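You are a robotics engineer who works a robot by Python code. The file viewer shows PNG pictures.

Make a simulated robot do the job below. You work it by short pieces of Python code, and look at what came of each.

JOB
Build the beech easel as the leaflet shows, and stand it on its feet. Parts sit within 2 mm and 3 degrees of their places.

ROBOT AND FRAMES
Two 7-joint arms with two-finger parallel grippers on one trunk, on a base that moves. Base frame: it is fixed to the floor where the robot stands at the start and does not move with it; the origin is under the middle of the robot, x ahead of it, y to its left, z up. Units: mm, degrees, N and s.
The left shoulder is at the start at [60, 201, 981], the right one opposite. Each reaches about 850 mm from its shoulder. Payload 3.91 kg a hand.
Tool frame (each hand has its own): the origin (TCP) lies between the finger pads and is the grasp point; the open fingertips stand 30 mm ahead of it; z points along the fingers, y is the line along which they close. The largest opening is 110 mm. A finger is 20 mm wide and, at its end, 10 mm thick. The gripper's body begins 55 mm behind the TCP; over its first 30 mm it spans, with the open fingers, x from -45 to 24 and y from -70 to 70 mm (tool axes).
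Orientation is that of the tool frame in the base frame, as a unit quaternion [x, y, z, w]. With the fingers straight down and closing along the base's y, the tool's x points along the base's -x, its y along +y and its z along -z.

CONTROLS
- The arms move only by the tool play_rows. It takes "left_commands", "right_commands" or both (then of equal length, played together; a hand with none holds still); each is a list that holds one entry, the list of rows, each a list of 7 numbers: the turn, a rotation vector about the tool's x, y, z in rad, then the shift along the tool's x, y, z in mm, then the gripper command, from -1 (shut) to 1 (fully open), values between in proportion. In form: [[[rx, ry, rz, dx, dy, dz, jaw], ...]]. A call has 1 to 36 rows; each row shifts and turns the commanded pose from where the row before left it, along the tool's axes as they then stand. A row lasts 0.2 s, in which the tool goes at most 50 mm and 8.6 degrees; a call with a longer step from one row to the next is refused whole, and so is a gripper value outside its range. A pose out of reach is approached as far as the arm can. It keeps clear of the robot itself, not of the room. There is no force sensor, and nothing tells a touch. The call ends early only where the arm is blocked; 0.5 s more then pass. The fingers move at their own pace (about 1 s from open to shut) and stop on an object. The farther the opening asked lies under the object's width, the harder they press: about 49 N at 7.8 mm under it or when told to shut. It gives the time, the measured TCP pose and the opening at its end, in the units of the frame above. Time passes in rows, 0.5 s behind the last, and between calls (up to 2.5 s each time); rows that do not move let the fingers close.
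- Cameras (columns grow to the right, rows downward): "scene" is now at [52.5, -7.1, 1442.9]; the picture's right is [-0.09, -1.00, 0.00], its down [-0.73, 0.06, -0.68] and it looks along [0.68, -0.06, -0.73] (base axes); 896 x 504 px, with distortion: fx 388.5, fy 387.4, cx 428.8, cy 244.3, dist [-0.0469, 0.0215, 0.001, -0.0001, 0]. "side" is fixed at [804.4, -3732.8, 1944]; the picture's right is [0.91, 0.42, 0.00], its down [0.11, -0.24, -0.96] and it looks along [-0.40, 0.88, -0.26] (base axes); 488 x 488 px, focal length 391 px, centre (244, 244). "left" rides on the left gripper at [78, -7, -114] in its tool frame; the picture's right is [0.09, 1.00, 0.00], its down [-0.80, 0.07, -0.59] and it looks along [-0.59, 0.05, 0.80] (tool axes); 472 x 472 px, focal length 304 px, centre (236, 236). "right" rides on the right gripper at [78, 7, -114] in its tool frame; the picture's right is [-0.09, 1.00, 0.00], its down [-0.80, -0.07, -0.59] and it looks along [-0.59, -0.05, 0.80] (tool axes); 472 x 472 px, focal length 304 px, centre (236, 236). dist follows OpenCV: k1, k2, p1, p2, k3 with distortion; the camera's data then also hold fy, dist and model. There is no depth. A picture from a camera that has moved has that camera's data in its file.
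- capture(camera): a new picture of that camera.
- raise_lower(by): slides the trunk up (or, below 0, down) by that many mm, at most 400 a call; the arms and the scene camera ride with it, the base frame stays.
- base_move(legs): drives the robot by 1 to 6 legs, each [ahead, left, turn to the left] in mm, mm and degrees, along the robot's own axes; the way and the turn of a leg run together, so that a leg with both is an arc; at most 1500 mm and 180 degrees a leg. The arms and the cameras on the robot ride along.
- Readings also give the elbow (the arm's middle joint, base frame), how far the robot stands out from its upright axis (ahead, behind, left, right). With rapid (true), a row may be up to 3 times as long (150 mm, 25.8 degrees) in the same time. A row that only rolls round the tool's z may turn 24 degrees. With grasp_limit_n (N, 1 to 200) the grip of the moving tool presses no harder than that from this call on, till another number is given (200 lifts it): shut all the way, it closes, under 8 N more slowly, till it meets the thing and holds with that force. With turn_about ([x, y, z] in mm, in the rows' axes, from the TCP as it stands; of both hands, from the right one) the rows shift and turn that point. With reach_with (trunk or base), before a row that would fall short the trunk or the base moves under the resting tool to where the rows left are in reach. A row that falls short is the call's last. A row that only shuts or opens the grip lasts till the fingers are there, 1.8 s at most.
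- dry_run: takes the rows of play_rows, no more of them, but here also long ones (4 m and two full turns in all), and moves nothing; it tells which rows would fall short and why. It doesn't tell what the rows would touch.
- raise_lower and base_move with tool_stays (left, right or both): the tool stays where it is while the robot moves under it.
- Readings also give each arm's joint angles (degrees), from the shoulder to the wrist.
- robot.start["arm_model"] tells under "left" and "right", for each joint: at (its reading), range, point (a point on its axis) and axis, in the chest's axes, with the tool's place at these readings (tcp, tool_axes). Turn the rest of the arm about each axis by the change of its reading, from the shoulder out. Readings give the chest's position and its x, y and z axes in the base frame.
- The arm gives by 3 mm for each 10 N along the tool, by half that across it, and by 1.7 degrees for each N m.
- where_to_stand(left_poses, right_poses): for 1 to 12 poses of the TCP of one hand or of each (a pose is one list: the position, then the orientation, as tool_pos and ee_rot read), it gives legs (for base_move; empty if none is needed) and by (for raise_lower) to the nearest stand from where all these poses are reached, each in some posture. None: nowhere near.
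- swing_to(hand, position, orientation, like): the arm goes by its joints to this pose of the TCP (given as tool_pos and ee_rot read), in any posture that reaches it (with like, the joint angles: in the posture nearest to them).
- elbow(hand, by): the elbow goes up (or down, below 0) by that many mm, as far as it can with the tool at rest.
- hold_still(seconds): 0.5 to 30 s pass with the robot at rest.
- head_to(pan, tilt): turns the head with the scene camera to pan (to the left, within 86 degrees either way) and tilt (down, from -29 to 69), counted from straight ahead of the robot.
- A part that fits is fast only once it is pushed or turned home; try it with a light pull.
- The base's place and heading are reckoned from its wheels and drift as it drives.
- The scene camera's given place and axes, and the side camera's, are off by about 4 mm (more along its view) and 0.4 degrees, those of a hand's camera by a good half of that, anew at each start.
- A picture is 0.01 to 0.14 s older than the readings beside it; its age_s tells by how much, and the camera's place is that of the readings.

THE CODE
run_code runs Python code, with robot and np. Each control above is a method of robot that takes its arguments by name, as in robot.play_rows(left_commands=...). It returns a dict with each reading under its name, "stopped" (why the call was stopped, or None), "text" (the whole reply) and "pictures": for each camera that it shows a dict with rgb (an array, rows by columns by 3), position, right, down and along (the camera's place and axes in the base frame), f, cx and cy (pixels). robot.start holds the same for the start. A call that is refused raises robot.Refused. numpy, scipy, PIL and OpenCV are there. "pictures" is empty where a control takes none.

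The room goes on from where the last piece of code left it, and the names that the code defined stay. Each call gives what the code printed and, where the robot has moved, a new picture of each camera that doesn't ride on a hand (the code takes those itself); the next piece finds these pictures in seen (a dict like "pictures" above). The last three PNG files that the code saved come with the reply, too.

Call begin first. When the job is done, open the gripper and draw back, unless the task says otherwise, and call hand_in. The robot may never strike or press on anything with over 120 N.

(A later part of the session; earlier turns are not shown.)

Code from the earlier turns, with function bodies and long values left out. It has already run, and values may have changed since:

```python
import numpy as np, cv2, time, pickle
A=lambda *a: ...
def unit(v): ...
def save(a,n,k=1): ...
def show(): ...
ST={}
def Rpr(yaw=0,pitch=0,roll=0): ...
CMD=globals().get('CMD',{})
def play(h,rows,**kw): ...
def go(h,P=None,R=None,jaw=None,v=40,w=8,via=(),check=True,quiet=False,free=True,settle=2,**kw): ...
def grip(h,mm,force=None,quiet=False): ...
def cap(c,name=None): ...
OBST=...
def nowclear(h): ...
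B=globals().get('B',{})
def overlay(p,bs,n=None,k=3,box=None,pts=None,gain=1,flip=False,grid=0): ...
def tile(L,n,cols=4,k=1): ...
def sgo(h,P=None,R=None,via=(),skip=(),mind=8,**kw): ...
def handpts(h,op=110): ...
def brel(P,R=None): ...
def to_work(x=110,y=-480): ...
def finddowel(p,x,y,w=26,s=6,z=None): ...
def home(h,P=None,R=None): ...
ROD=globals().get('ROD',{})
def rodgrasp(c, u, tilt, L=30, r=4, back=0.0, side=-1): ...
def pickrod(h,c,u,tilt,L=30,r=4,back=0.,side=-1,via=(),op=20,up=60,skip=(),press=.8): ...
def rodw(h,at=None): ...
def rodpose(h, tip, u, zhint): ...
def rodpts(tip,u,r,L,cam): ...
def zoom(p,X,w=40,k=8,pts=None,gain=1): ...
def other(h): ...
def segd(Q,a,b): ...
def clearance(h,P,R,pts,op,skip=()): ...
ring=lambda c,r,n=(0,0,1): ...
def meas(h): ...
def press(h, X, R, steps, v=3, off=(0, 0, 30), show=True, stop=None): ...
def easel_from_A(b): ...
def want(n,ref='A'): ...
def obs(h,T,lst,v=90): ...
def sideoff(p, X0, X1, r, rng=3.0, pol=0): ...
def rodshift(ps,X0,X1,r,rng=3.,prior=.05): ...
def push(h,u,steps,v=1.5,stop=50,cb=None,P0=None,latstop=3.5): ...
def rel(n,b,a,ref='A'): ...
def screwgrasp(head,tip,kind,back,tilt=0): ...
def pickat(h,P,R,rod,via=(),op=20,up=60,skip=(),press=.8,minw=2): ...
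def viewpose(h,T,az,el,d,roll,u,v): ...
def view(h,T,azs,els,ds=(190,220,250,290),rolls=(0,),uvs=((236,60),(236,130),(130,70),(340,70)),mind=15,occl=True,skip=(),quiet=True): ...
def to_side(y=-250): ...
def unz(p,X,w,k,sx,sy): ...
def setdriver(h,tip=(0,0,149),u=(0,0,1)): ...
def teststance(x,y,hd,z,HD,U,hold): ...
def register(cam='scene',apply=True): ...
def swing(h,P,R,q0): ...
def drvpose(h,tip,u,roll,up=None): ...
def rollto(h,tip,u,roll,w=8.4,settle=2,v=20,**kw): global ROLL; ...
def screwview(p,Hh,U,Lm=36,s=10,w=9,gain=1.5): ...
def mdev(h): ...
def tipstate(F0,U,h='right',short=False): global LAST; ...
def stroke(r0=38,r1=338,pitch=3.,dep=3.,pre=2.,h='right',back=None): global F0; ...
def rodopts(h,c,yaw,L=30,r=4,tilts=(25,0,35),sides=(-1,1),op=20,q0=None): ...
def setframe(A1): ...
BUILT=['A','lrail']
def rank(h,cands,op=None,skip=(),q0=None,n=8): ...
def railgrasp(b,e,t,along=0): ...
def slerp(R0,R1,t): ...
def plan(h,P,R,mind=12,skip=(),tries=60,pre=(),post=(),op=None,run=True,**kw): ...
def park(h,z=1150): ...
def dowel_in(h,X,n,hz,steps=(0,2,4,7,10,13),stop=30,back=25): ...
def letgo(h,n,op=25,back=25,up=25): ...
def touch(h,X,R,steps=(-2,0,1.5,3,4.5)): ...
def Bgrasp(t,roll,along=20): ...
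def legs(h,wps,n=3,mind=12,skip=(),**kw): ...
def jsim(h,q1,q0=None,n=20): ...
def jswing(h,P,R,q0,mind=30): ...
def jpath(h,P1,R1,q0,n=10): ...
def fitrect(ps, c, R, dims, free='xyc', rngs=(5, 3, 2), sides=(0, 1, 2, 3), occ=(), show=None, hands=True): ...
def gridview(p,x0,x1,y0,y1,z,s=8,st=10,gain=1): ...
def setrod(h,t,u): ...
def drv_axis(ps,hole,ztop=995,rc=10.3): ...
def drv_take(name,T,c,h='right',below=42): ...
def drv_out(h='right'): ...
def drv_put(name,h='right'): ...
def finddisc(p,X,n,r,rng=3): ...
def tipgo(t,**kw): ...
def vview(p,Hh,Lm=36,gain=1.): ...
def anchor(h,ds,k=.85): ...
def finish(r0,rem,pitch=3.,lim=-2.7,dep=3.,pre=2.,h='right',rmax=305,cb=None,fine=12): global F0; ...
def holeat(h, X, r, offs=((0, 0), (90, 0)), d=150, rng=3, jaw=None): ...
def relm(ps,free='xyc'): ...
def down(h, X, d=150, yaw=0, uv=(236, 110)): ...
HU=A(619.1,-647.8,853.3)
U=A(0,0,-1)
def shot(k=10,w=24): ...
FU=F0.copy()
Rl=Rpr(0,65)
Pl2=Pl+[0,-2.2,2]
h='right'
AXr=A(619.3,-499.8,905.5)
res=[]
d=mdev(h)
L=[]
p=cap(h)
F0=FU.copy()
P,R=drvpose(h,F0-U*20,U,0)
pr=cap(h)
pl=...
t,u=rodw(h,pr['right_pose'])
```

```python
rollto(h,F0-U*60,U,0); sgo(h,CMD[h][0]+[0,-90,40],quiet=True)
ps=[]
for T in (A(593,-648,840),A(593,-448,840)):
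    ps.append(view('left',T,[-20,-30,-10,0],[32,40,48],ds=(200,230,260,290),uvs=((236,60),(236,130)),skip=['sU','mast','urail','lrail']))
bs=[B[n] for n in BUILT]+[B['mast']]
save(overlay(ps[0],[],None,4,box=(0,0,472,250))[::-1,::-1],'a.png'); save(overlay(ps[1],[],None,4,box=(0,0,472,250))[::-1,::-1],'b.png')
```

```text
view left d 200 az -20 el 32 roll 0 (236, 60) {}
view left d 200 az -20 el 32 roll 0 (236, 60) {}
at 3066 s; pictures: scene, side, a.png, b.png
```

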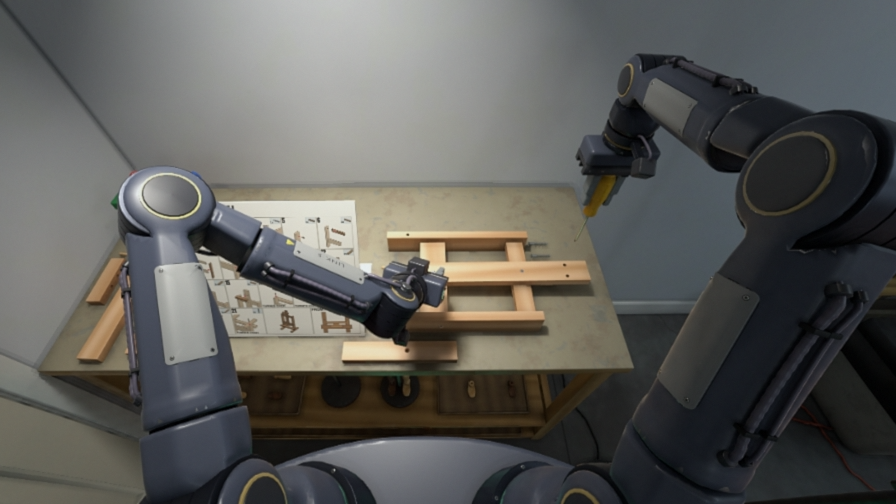

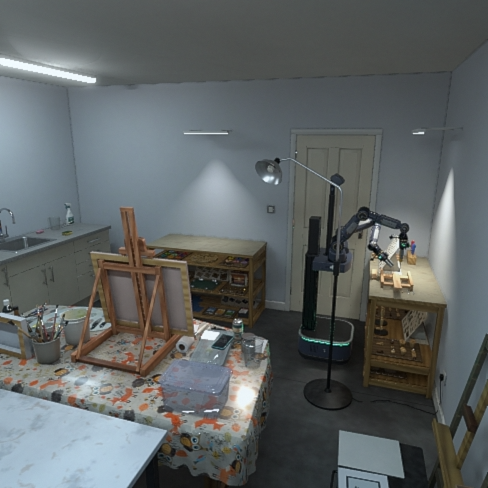

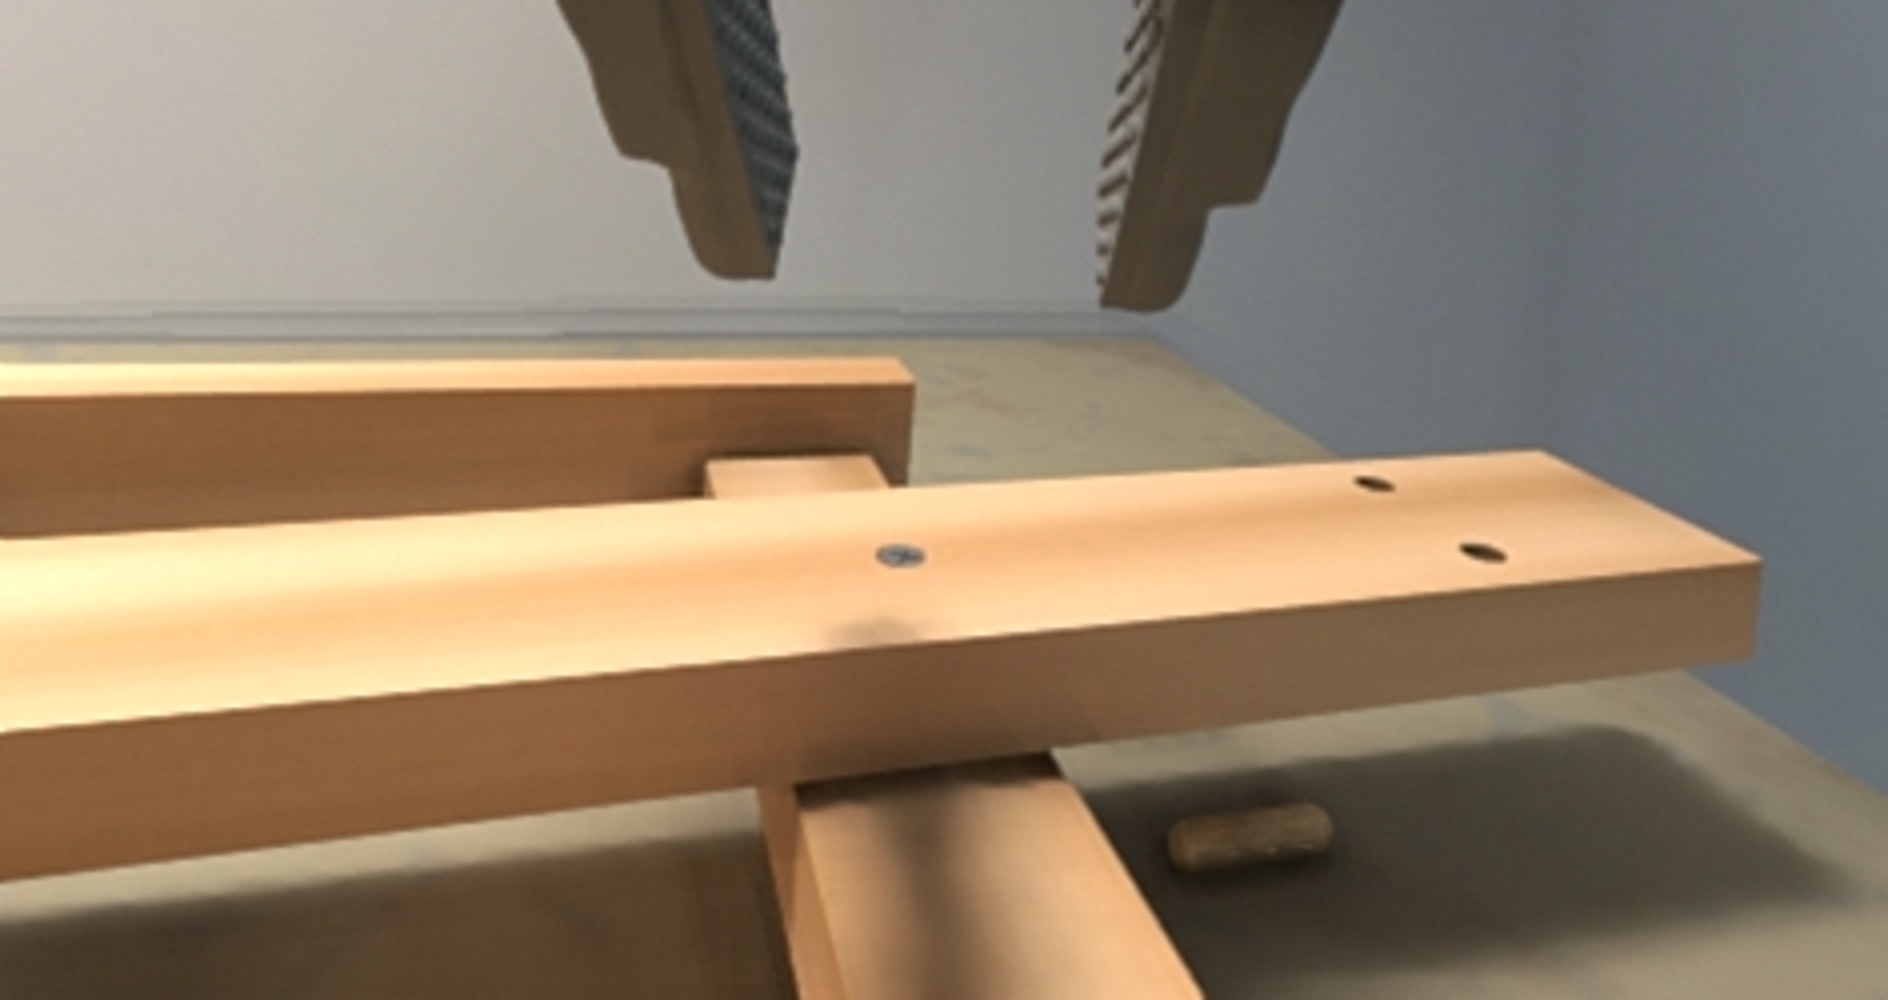

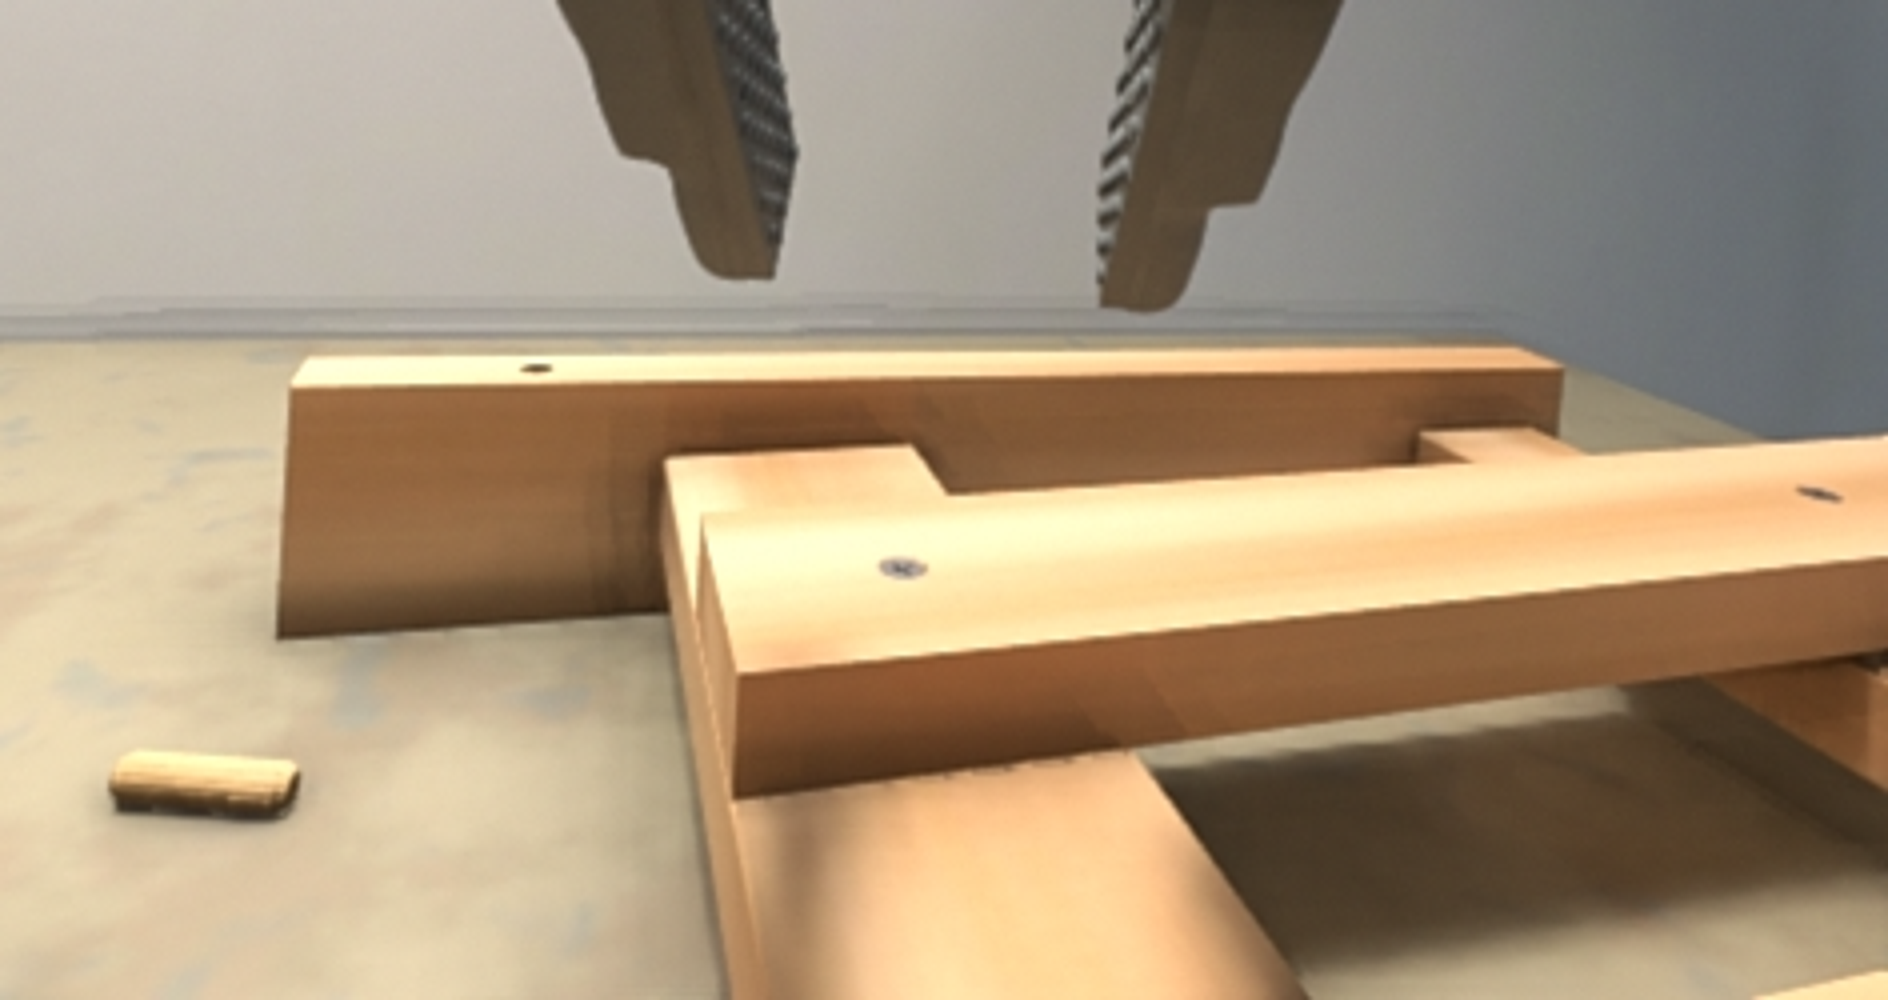

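```python
F0=FU+[-.8,-.8,-.8]
plan('left',[520,-430,1030],Rpr(-40,30))
P,R=drvpose(h,F0-U*15,U,0); plan(h,P,R,post=[(P+[0,0,30],R)]); ROLL=0
OBST['spin']=(A(619,-648,1200),np.eye(3),A(100,100,140))
try: pl=view('left',A(605,-648,850),[-35,-45,-25],[25,32,40],ds=(200,230,260),uvs=((236,130),(236,60)),skip=['sU','mast'])
finally: del OBST['spin']
def shot(k=6,w=40): p=cap('left'); L.append(zoom(p,A(607,-648,848),w,k,gain=1.3)[::-1,::-1]); return p
L=[]; rollto(h,F0-U*6,U,-175); print(anchor(h,[mdev(h),mdev(h)])); rollto(h,F0-U*2.5,U,-175,v=2); shot()
for i in range(2):
    s1,s2,tw=stroke(-175,125,1.56,dep=3.5,pre=3.5); shot()
    if s2<2.5 or s2>6 or tw<-1.2: break
print(F0,ST['right_opening']); tile(L,'a.png',4)
```

```text
plan left try 0 {}
left at [ 520.9 -430.7 1030.6] err [ 0.9 -0.7  0.6] rot [ 0.3 -0.2  0.5] open 40.3 elb [ 349. -114. 1370.] DEVIATES
plan right try 0 {'mast': (19, 'held'), 'sU': (15, 'held')}
view left d 260 az -35 el 25 roll 0 (236, 60) {'spin': (18, 'hand')}
[ 0.48 -0.54  0.2  -0.   -0.03  0.01]
[r-175 c2.5 w1.8 lat[ 0.5 -1.3  0. ] tw0.02] [r-115 c7.3 w3.3 lat[0.1 1.  0. ] tw0.06] [r125 c8.3 w2.8 lat[-0.3  1.3  0. ] tw0.51] [r123 c-6.0 w-8.3 lat[-0.5  0.3  0. ] tw0.09] anch [ 0.08 -0.42  1.47  0.06  0.01 -0.07]
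[r-175 c2.5 w1.2 lat[-0.3 -0.1  0. ] tw0.16] [r-115 c7.3 w3.4 lat[0.4 0.1 0. ] tw-0.05] [r125 c8.3 w1.7 lat[-0.8  0.6  0. ] tw0.32] [r123 c-6.0 w-9.1 lat[ 0.2 -0.5  0. ] tw0.23] anch [-0.22 -0.13  0.95  0.01 -0.02 -0.09]
[ 618.6  -648.45  856.5 ] 26.5
at 3120 s; pictures: scene, side, a.png
```

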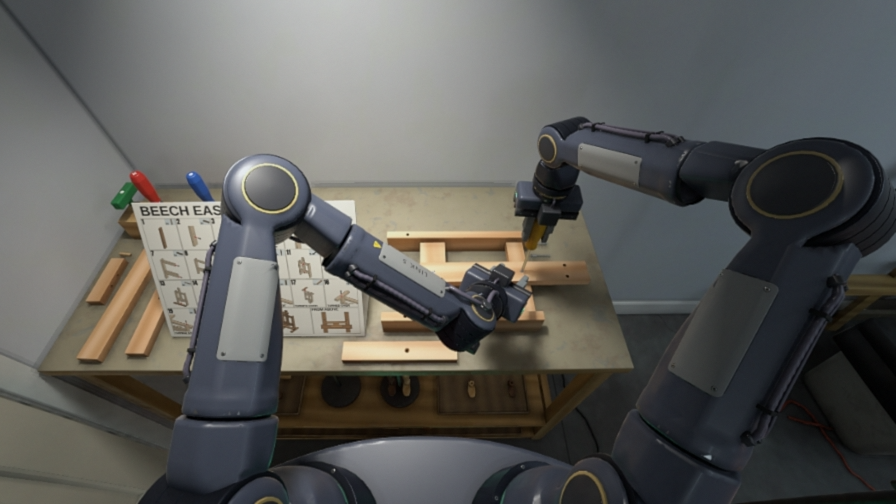

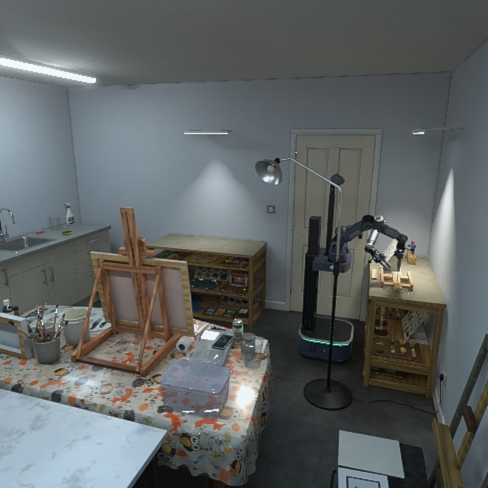

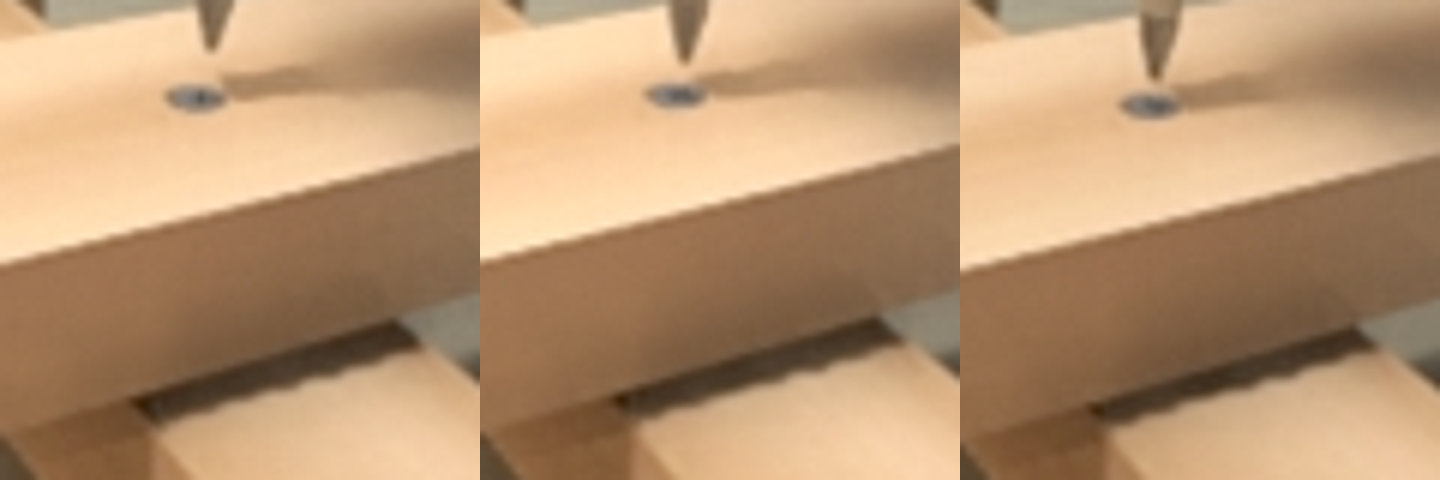

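```python
rollto(h,F0-U*12,U,0); print(anchor(h,[mdev(h),mdev(h)],.8)); rollto(h,F0-U*14,U,0); pr=cap(h); print(tipstate(F0,U)); pl=cap('left')
t,u=rodw(h,pr['right_pose'])
tile([zoom(pr,F0,20,16,pts=[t,F0],gain=.6),zoom(pl,F0+[0,0,5],20,16,pts=[t,F0])],'a.png'); show()
```

```text
[-1.29 -0.29  1.26 -0.03 -0.12 -0.19]
[r0 c-14.0 w-13.9 lat[-0.1 -0.2  0. ] tw-0.01]
left [ 530.633 -585.849  966.2  ] z [ 0.697 -0.492 -0.522] x [-0.431  0.295 -0.853] open 40.3 q [-9.1, 71.2, 39.3, 112.4, -150.5, 58.4, 113.6]
right [ 619.483 -648.049 1019.2  ] z [ 0.008 -0.001 -1.   ] x [-1.    -0.001 -0.008] open 26.5 q [-11.0, 40.2, -13.8, 82.5, -13.2, 58.4, 6.5]
at 3125 s; pictures: scene, side, a.png
```

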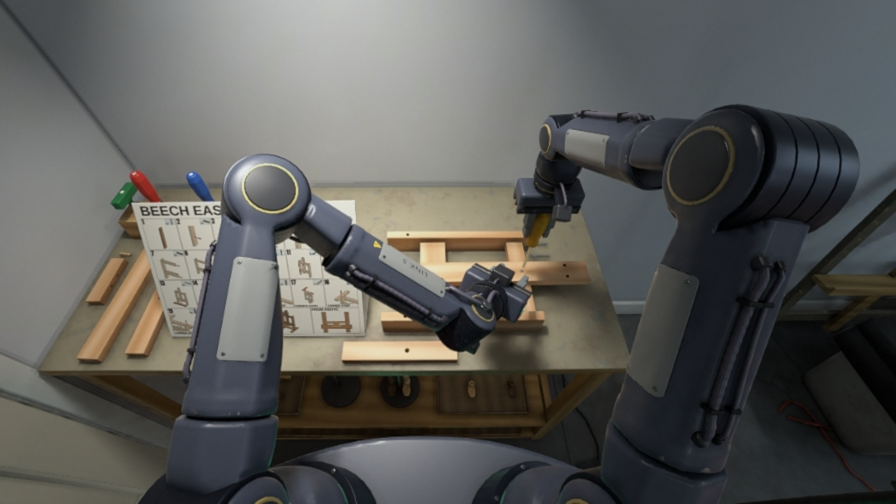

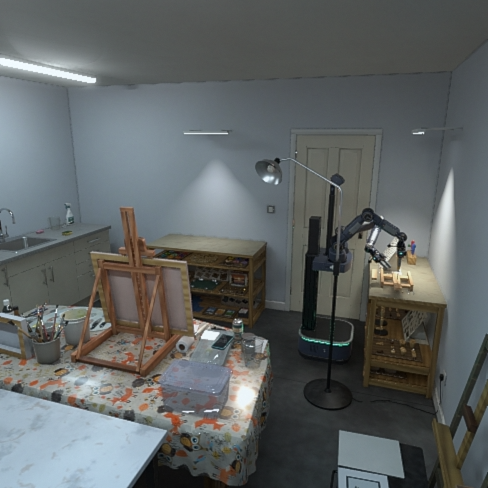

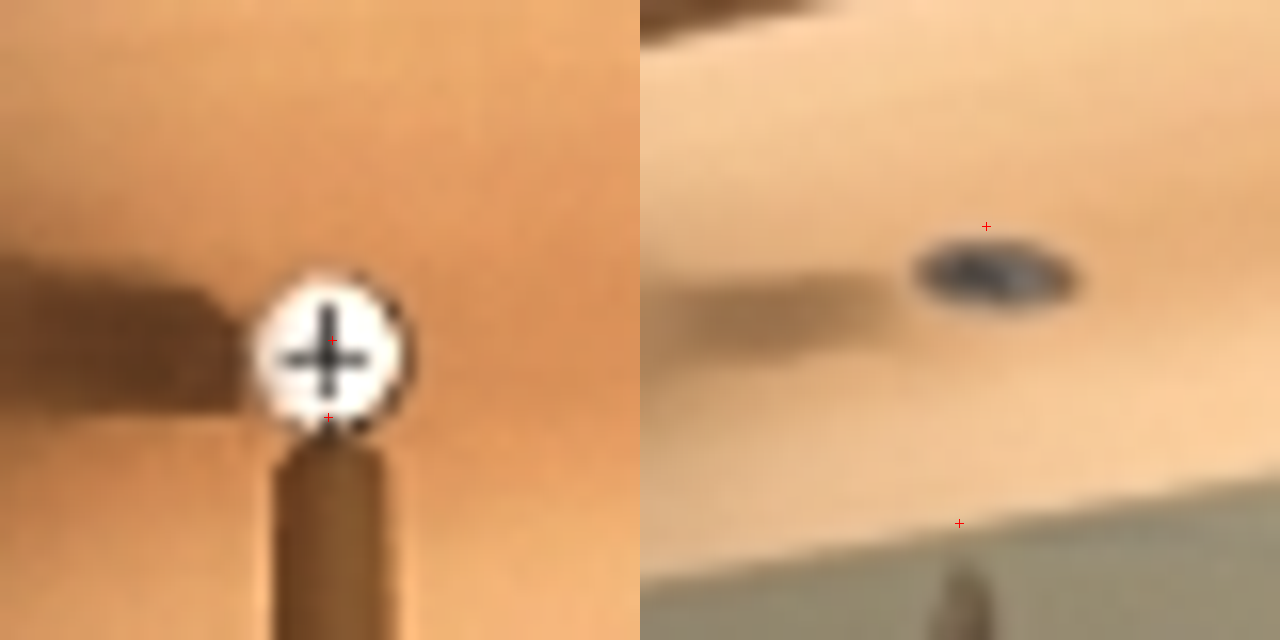

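```python
F0=F0+[.6,-.15,.5]
def shot(k=4,w=30): p=cap('left'); L.append(zoom(p,A(609,-648,850),w,k,gain=1.3)[::-1,::-1]); return p
def finish(r0,rem,pitch=3.,lim=-2.7,dep=3.,pre=2.,h='right',rmax=305,cb=None,fine=12,coarse=30,dop=.6):
    global F0
    rollto(h,F0+U*2.5,U,r0,v=2,settle=1); o=[tipstate(F0,U)]; ro=r0; op0=ST[h+'_opening']; done=''; smax=-9
    while ro<r0+rmax-1:
        adv=(ro-r0)*pitch/360; ro+=min(coarse if adv<rem-.55 else fine,r0+rmax-ro)
        rollto(h,F0+U*(dep+pre+min(rem+.3,(ro-r0)*pitch/360)),U,ro,w=5); o.append(tipstate(F0,U)+' %.1f'%ST[h+'_opening']); op0=min(op0,ST[h+'_opening']); smax=max(smax,LAST['s'])
        if cb: cb()
        if LAST['tw']<lim: done='twist'
        elif ST[h+'_opening']>op0+dop: done='handle rolls'
        elif np.linalg.norm(LAST['lat'])>3: done='drift'
        elif LAST['s']<smax-2: done='rides out'
        if done: break
    print(*o,sep='\n'); tw=LAST['tw']; F0=F0+U*min(rem+.3,(ro-r0)*pitch/360)
    rollto(h,F0+U*dep,U,ro-2+tw,w=3,v=2); rollto(h,F0-U*6,U,ROLL,v=2); print('end:',done or 'not yet',tipstate(F0,U),ST[h+'_opening'])
    return done
L=[]; rollto(h,F0-U*6,U,-185); print(anchor(h,[mdev(h),mdev(h)])); rollto(h,F0-U*2.5,U,-185,v=2); shot()
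done=finish(-185,2.2,1.7,lim=-1.8,dep=3.2,pre=6.5,cb=shot); shot(); tile(L,'a.png',8)
```

```text
[ 0.27 -0.23  1.38 -0.02  0.05  0.02]
[r-185 c2.5 w3.2 lat[-0.4  0.5  0. ] tw0.18]
[r-155 c9.8 w2.9 lat[-0.1  1.7  0. ] tw-0.89] 26.5
[r-125 c10.0 w2.6 lat[-0.6 -0.2  0. ] tw-0.80] 26.5
[r-95 c10.1 w3.6 lat[0.5 0.4 0. ] tw-0.87] 26.5
[r-65 c10.3 w2.6 lat[-0.1  0.   0. ] tw-0.74] 26.5
[r-35 c10.4 w4.5 lat[-1.2 -0.8  0. ] tw-0.86] 26.5
[r-5 c10.5 w3.8 lat[-0.7 -0.7  0. ] tw-0.63] 26.5
[r25 c10.7 w3.7 lat[-0.5  0.2  0. ] tw-0.66] 26.5
[r55 c10.8 w4.6 lat[-1.1 -0.3  0. ] tw-0.96] 26.5
[r85 c11.0 w4.9 lat[-1.1  0.8  0. ] tw-1.05] 26.5
[r115 c11.1 w5.1 lat[-1.1  0.4  0. ] tw-1.05] 26.5
[r120 c11.1 w4.6 lat[-1.   0.6  0. ] tw-0.84] 26.5
end: not yet [r117 c-6.0 w-6.4 lat[ 0.5 -0.   0. ] tw-0.13] 26.5
at 3154 s; pictures: scene, side, a.png
```

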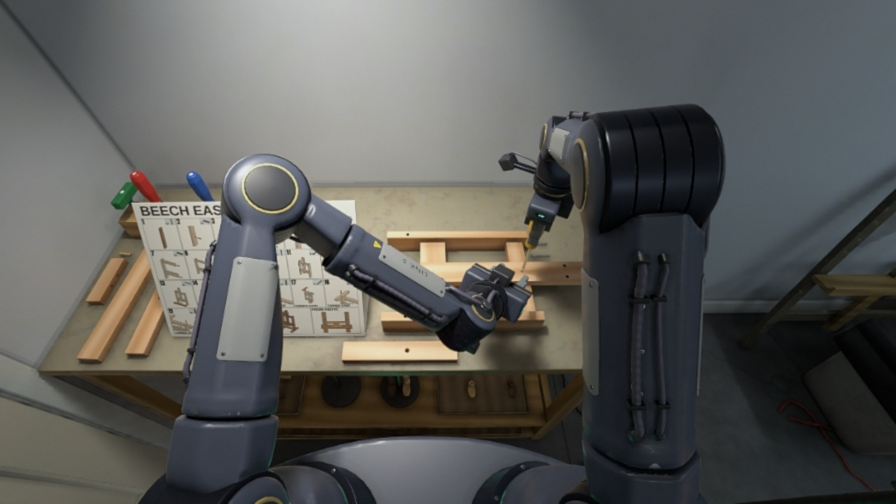

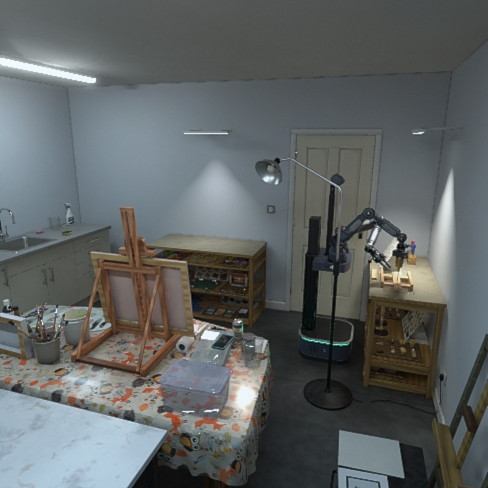

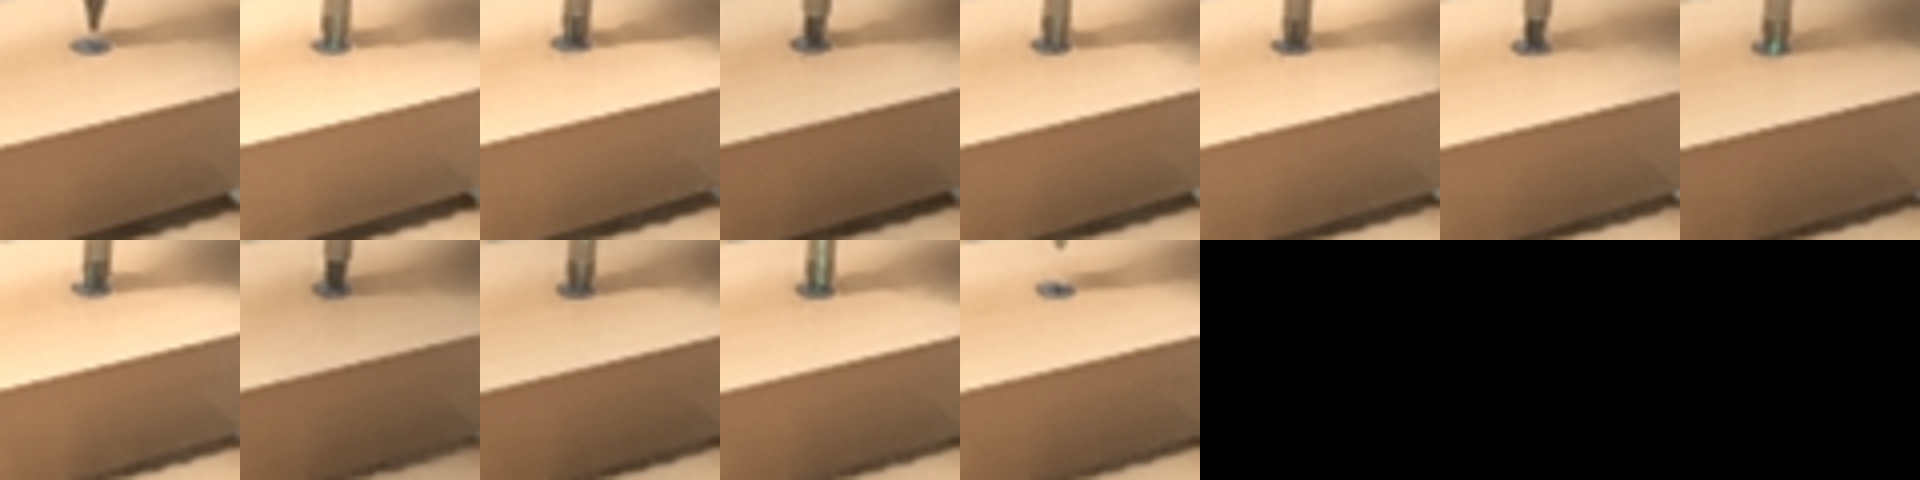

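```python
def shot(k=4,w=30): p=cap('left'); L.append(zoom(p,A(606,-648,846),w,k,gain=1.3)[::-1,::-1]); return p
L=[]; rollto(h,F0-U*6,U,-180); print(anchor(h,[mdev(h),mdev(h)])); rollto(h,F0-U*2.5,U,-180,v=2); shot()
done=finish(-180,1.5,1.7,lim=-1.7,dep=3.2,pre=6.5,cb=shot,coarse=20,fine=10,rmax=300); shot(); tile(L,'a.png',8)
```

```text
[-0.01 -0.47 -0.16  0.01  0.08  0.02]
[r-180 c2.5 w1.4 lat[-0.5 -0.2  0. ] tw0.00]
[r-160 c9.8 w3.1 lat[-0.3  0.7  0. ] tw0.09] 26.5
[r-140 c9.9 w3.2 lat[-0.4  0.5  0. ] tw-0.61] 26.5
[r-120 c10.0 w2.2 lat[-0.7  0.   0. ] tw-0.54] 26.5
[r-100 c10.1 w4.0 lat[-0.3 -0.3  0. ] tw-0.83] 26.5
[r-80 c10.2 w3.9 lat[-0.2 -0.   0. ] tw-0.92] 26.5
[r-60 c10.3 w3.2 lat[-0.8 -0.9  0. ] tw-0.55] 26.5
[r-40 c10.4 w2.7 lat[-0.2 -0.5  0. ] tw-0.82] 26.5
[r-20 c10.5 w3.6 lat[-0.9 -0.5  0. ] tw-0.88] 26.5
[r0 c10.5 w3.8 lat[-0.8 -1.   0. ] tw-0.37] 26.5
[r20 c10.6 w4.0 lat[-1.6 -0.4  0. ] tw-0.75] 26.5
[r40 c10.7 w4.5 lat[-1.4  0.1  0. ] tw-0.67] 26.5
[r50 c10.8 w4.9 lat[-1.5 -0.9  0. ] tw-0.85] 26.5
[r60 c10.8 w3.7 lat[-0.6 -0.5  0. ] tw-0.77] 26.5
[r70 c10.9 w4.7 lat[-0.6 -0.3  0. ] tw-0.67] 26.5
[r80 c10.9 w4.2 lat[-1.   0.4  0. ] tw-0.61] 26.5
[r90 c11.0 w4.6 lat[-1.1  0.1  0. ] tw-0.64] 26.5
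[r100 c11.0 w4.1 lat[-1.   0.5  0. ] tw-0.48] 26.5
[r110 c11.1 w4.4 lat[-0.3  0.3  0. ] tw-0.61] 26.5
[r120 c11.1 w4.1 lat[-0.4  0.2  0. ] tw-0.75] 26.5
end: not yet [r117 c-6.0 w-7.9 lat[ 0.4 -0.7  0. ] tw0.12] 26.5
at 3189 s; pictures: scene, side, a.png
```

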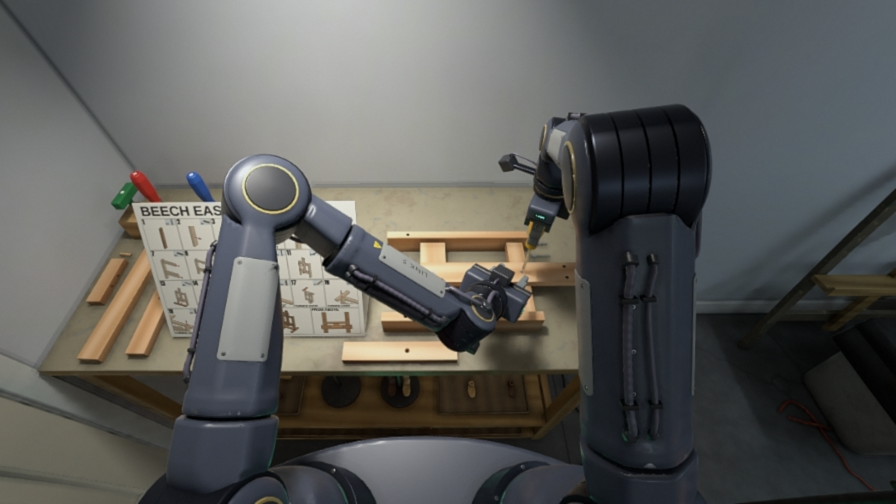

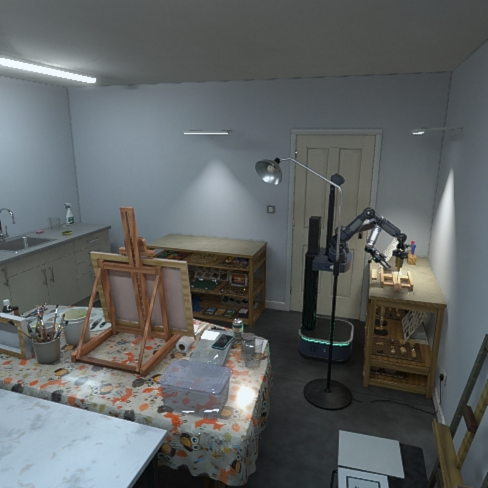

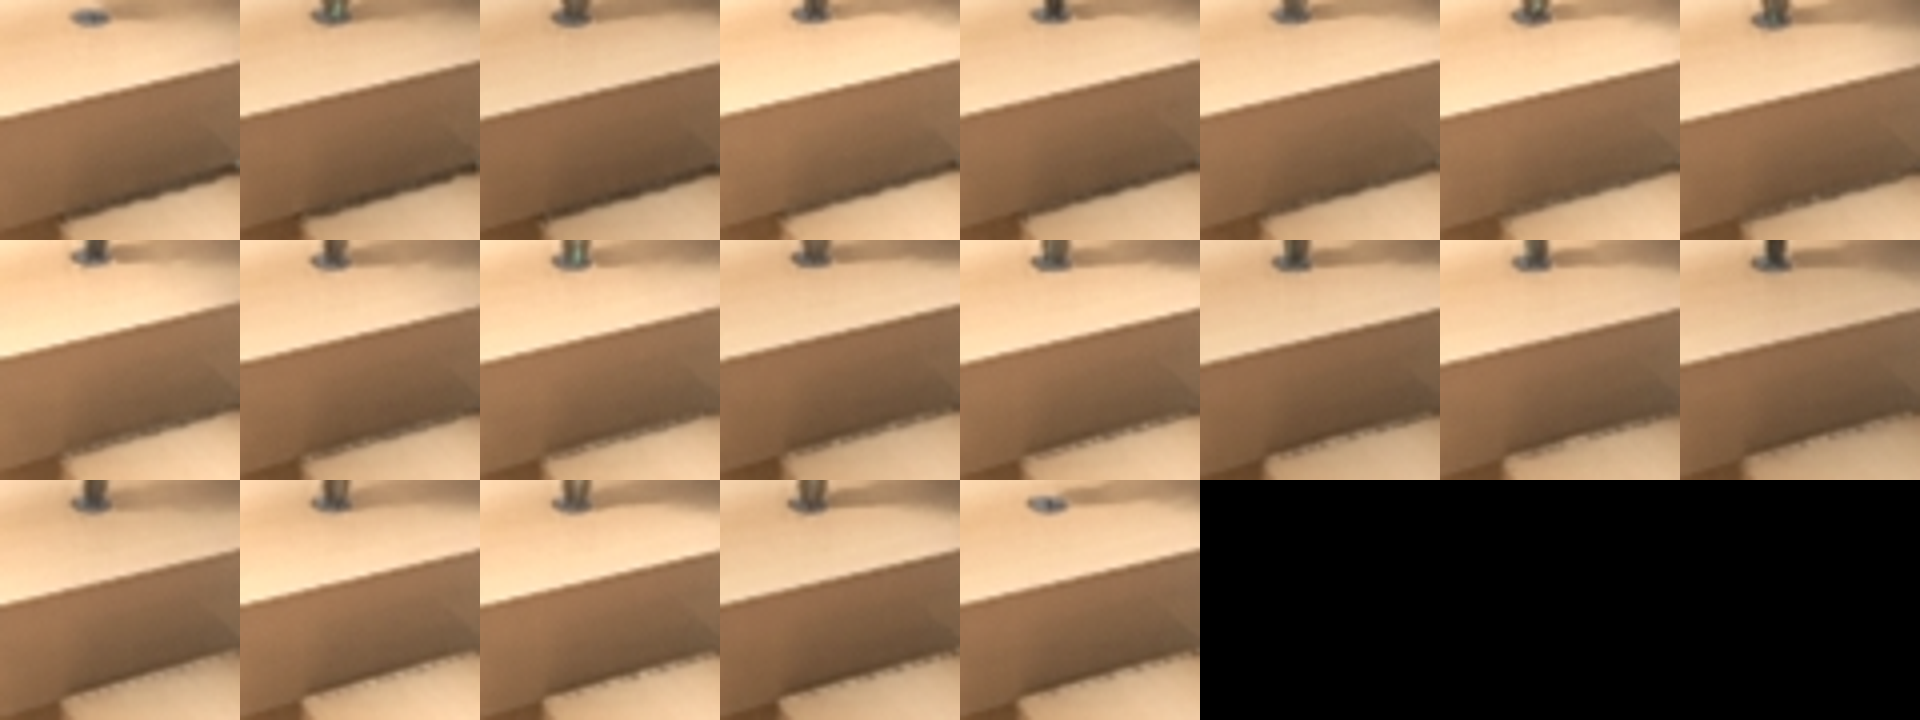

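```python
def shot(k=5,w=24): p=cap('left'); L.append(zoom(p,A(610,-648,850),w,k,gain=1.3)[::-1,::-1]); return p
F0=F0+[-.4,0,.3]
L=[]; rollto(h,F0-U*6,U,-170); print(anchor(h,[mdev(h),mdev(h)])); rollto(h,F0-U*2.5,U,-170,v=2); shot()
done=finish(-170,.5,1.7,lim=-1.6,dep=3.2,pre=6.5,cb=shot,coarse=10,fine=10,rmax=220); shot(); tile(L,'a.png',8)
```

```text
[-0.12  0.02  0.28  0.02  0.02 -0.1 ]
[r-170 c2.5 w1.1 lat[0.2 0.2 0. ] tw-0.33]
[r-160 c9.7 w2.4 lat[-0.1  0.3  0. ] tw0.50] 26.5
[r-150 c9.8 w4.3 lat[0.7 0.5 0. ] tw-0.87] 26.5
[r-140 c9.8 w3.5 lat[ 0.2 -0.6  0. ] tw-1.10] 26.5
[r-130 c9.9 w3.5 lat[ 0.4 -0.3  0. ] tw-0.86] 26.5
[r-120 c9.9 w3.3 lat[1.1 0.6 0. ] tw-0.92] 26.5
[r-110 c10.0 w3.5 lat[0.  0.1 0. ] tw-0.74] 26.5
[r-100 c10.0 w3.7 lat[ 0.8 -0.3  0. ] tw-0.81] 26.5
[r-90 c10.1 w3.8 lat[0.3 0.1 0. ] tw-0.71] 26.5
[r-80 c10.1 w3.7 lat[ 0.8 -0.8  0. ] tw-0.61] 26.5
[r-70 c10.2 w4.0 lat[ 0.7 -0.9  0. ] tw-0.81] 26.5
[r-60 c10.2 w3.8 lat[ 1.  -0.1  0. ] tw-0.95] 26.9
[r-50 c10.3 w3.6 lat[ 0.5 -1.   0. ] tw-0.58] 27.0
[r-40 c10.3 w4.1 lat[2.9 2.2 0. ] tw-0.72] 27.4
end: handle rolls [r-42 c-6.0 w-7.8 lat[ 0.8 -0.9  0. ] tw-0.25] 26.7
at 3215 s; pictures: scene, side, a.png
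```

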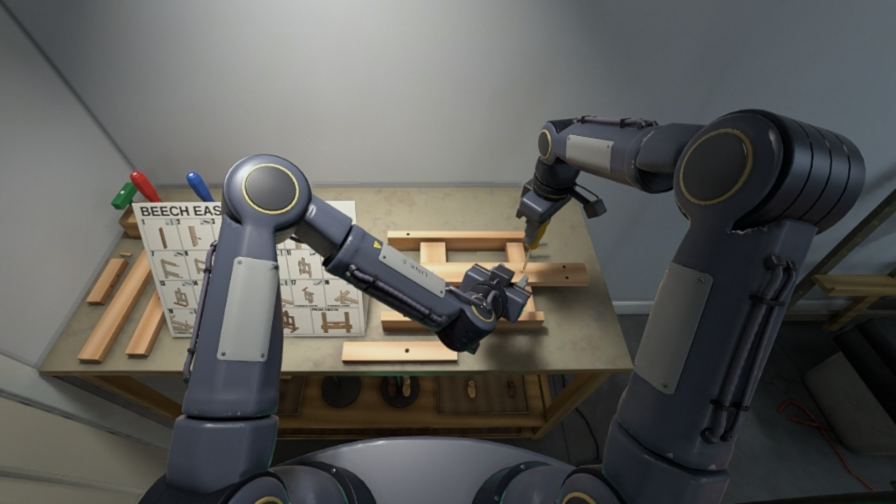

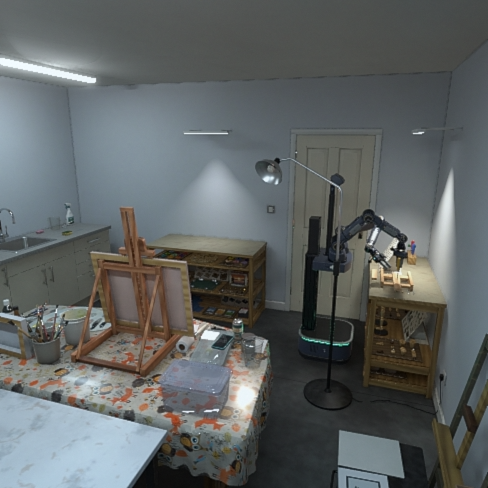

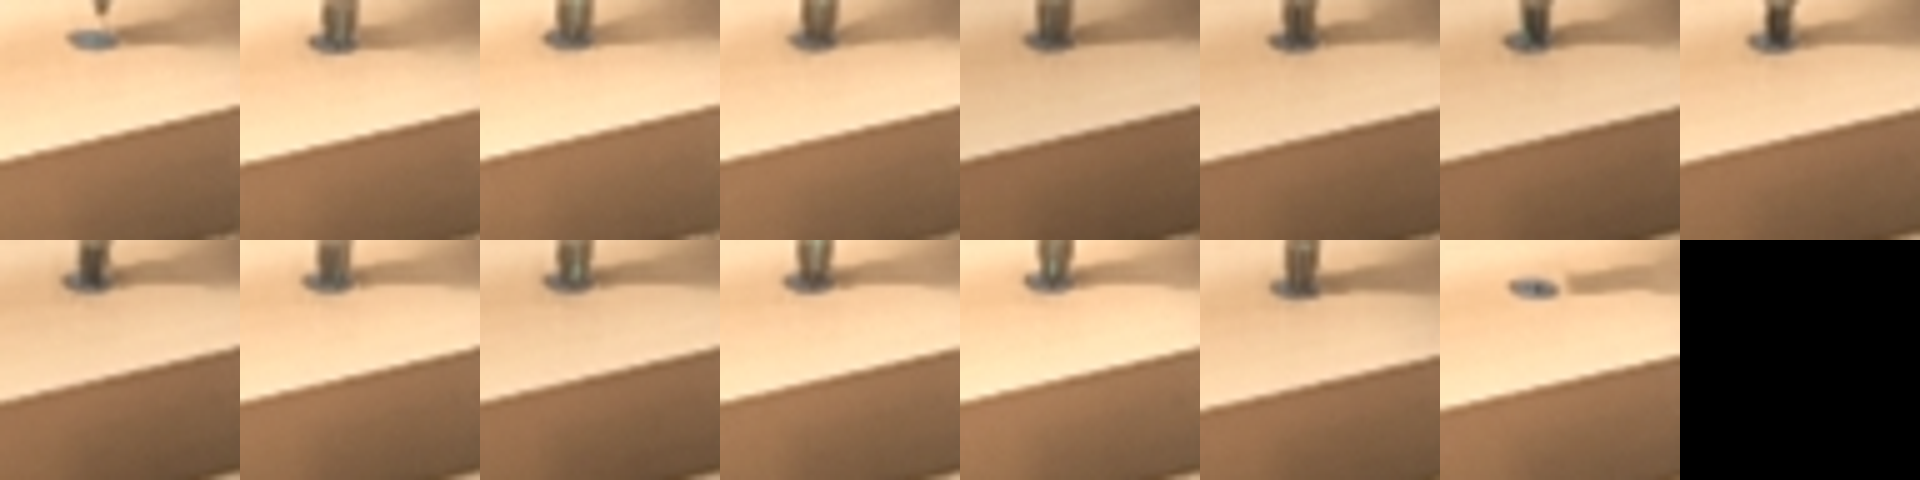

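```python
FU=F0.copy()
def headshot(F):
    global F0
    rollto(h,F-U*18,U,0); anchor(h,[mdev(h),mdev(h)],.7); rollto(h,F-U*20,U,0); pr=cap(h); t,u=rodw(h,pr['right_pose'])
    X,r,sc,a=finddisc(pr,F,[0,0,1],4.0,rng=4); print('head',X.round(2),r,round(sc,2),tipstate(F,U))
    return X,zoom(pr,F+[0,0,5],16,16,pts=[t,X],gain=.5)
XU,a1=headshot(FU)
plan('left',[480,-330,1120],Rpr(-20,20))
F0=A(619.3,-446.8,855.6); P,R=drvpose(h,F0-U*18,U,0); sgo(h,P,R,quiet=True); XL,a2=headshot(F0)
tile([a1,a2],'a.png')
```

```text
head [ 619.3  -648.47  853.83] 3.4 0.36 [r0 c-20.0 w-20.0 lat[-0.4 -0.6  0. ] tw0.13]
plan left try 0 {}
head [ 621.8  -448.68  855.6 ] 3.6 0.53 [r0 c-20.0 w-19.8 lat[ 0.6 -2.3  0. ] tw0.13]
at 3223 s; pictures: scene, side, a.png
```

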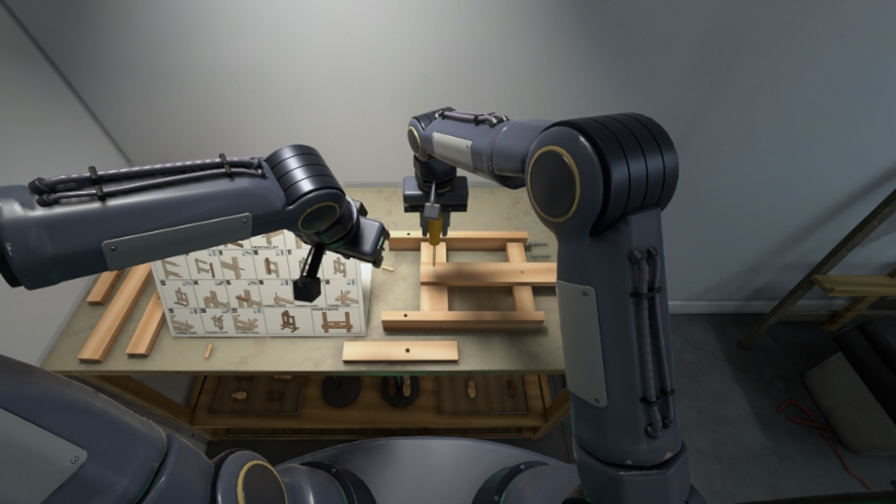

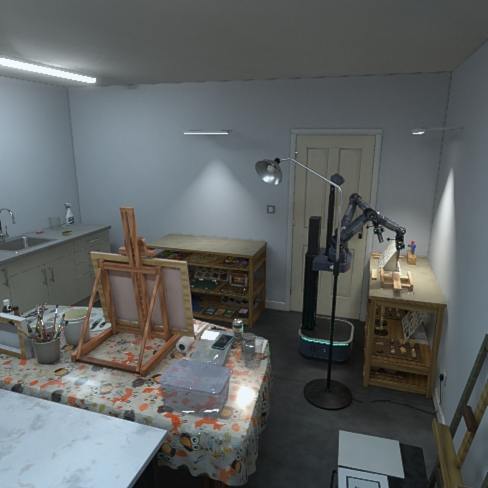

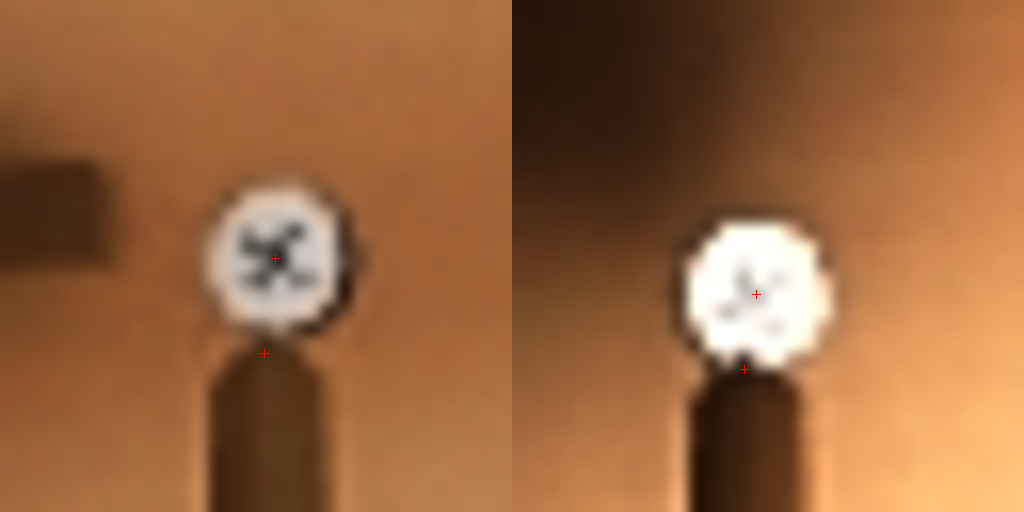

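```python
ROD[h]['tip']=A(2.5,-.35,148.5); F0=A(621.9,-448.7,855.6)
rollto(h,F0-U*6,U,-150); print(anchor(h,[mdev(h),mdev(h)])); rollto(h,F0-U*4,U,-150); print(anchor(h,[mdev(h),mdev(h)])); rollto(h,F0-U*2.5,U,-150,v=2); print(tipstate(F0,U))
done=finish(-150,.4,1.7,lim=-1.6,dep=3.2,pre=5.5,coarse=8,fine=8,rmax=200,dop=.7)
XL,a2=headshot(F0); save(a2,'a.png')
```

```text
[ 0.69 -0.53 -1.07 -0.11  0.08  0.03]
[-0.01 -0.2   1.16 -0.09  0.06 -0.02]
[r-150 c-2.5 w-1.9 lat[-0.1 -0.5  0. ] tw0.05]
[r-150 c2.5 w2.9 lat[-0.   0.5  0. ] tw0.11]
[r-142 c8.7 w5.7 lat[ 1.7 -0.5  0. ] tw0.00] 26.7
[r-134 c8.8 w4.7 lat[ 1.8 -1.1  0. ] tw0.08] 26.7
[r-126 c8.8 w5.2 lat[ 2.2 -1.5  0. ] tw-0.20] 26.7
[r-118 c8.9 w4.9 lat[ 1.4 -0.2  0. ] tw0.13] 26.7
[r-110 c8.9 w4.9 lat[ 1.3 -0.3  0. ] tw0.16] 26.7
[r-102 c8.9 w4.6 lat[ 1.3 -0.1  0. ] tw-0.01] 26.7
[r-94 c9.0 w4.8 lat[ 1.8 -0.7  0. ] tw-0.06] 26.7
[r-86 c9.0 w5.3 lat[ 1.6 -0.5  0. ] tw0.12] 26.7
[r-78 c9.0 w5.0 lat[ 1.4 -1.8  0. ] tw0.04] 26.7
[r-70 c9.1 w4.3 lat[ 2.1 -0.9  0. ] tw-0.03] 26.7
[r-62 c9.1 w4.2 lat[ 1.6 -1.1  0. ] tw0.01] 26.7
[r-54 c9.2 w4.3 lat[ 1.7 -0.8  0. ] tw-0.11] 26.7
[r-46 c9.2 w5.3 lat[ 2.1 -1.4  0. ] tw-0.22] 26.7
[r-38 c9.2 w4.9 lat[ 1.7 -1.3  0. ] tw0.00] 26.7
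[r-30 c9.3 w4.2 lat[ 1.  -1.5  0. ] tw0.04] 26.7
[r-22 c9.3 w5.6 lat[ 1.4 -0.5  0. ] tw-0.13] 26.7
[r-14 c9.3 w6.4 lat[-0.1  0.2  0. ] tw-0.33] 26.7
[r-6 c9.4 w5.6 lat[-0.6 -0.6  0. ] tw-0.39] 27.0
[r2 c9.4 w5.7 lat[-0.5 -1.6  0. ] tw0.10] 26.7
[r10 c9.4 w5.9 lat[-0.3 -1.1  0. ] tw-0.01] 26.7
[r18 c9.4 w6.4 lat[ 1.9 -0.4  0. ] tw0.02] 26.7
[r26 c9.4 w6.7 lat[ 0.7 -0.4  0. ] tw0.11] 26.7
[r34 c9.4 w6.3 lat[ 1.2 -1.1  0. ] tw-0.07] 26.7
[r42 c9.4 w6.3 lat[ 1.2 -1.7  0. ] tw0.27] 26.7
[r50 c9.4 w6.7 lat[ 0.7 -1.6  0. ] tw0.14] 26.7
end: not yet [r48 c-6.0 w-6.2 lat[-0.7  0.6  0. ] tw0.04] 26.7
head [ 621.78 -448.08  854.9 ] 3.6 0.47 [r0 c-20.0 w-19.8 lat[0.6 0.1 0. ] tw0.03]
at 3260 s; pictures: scene, side, a.png
```

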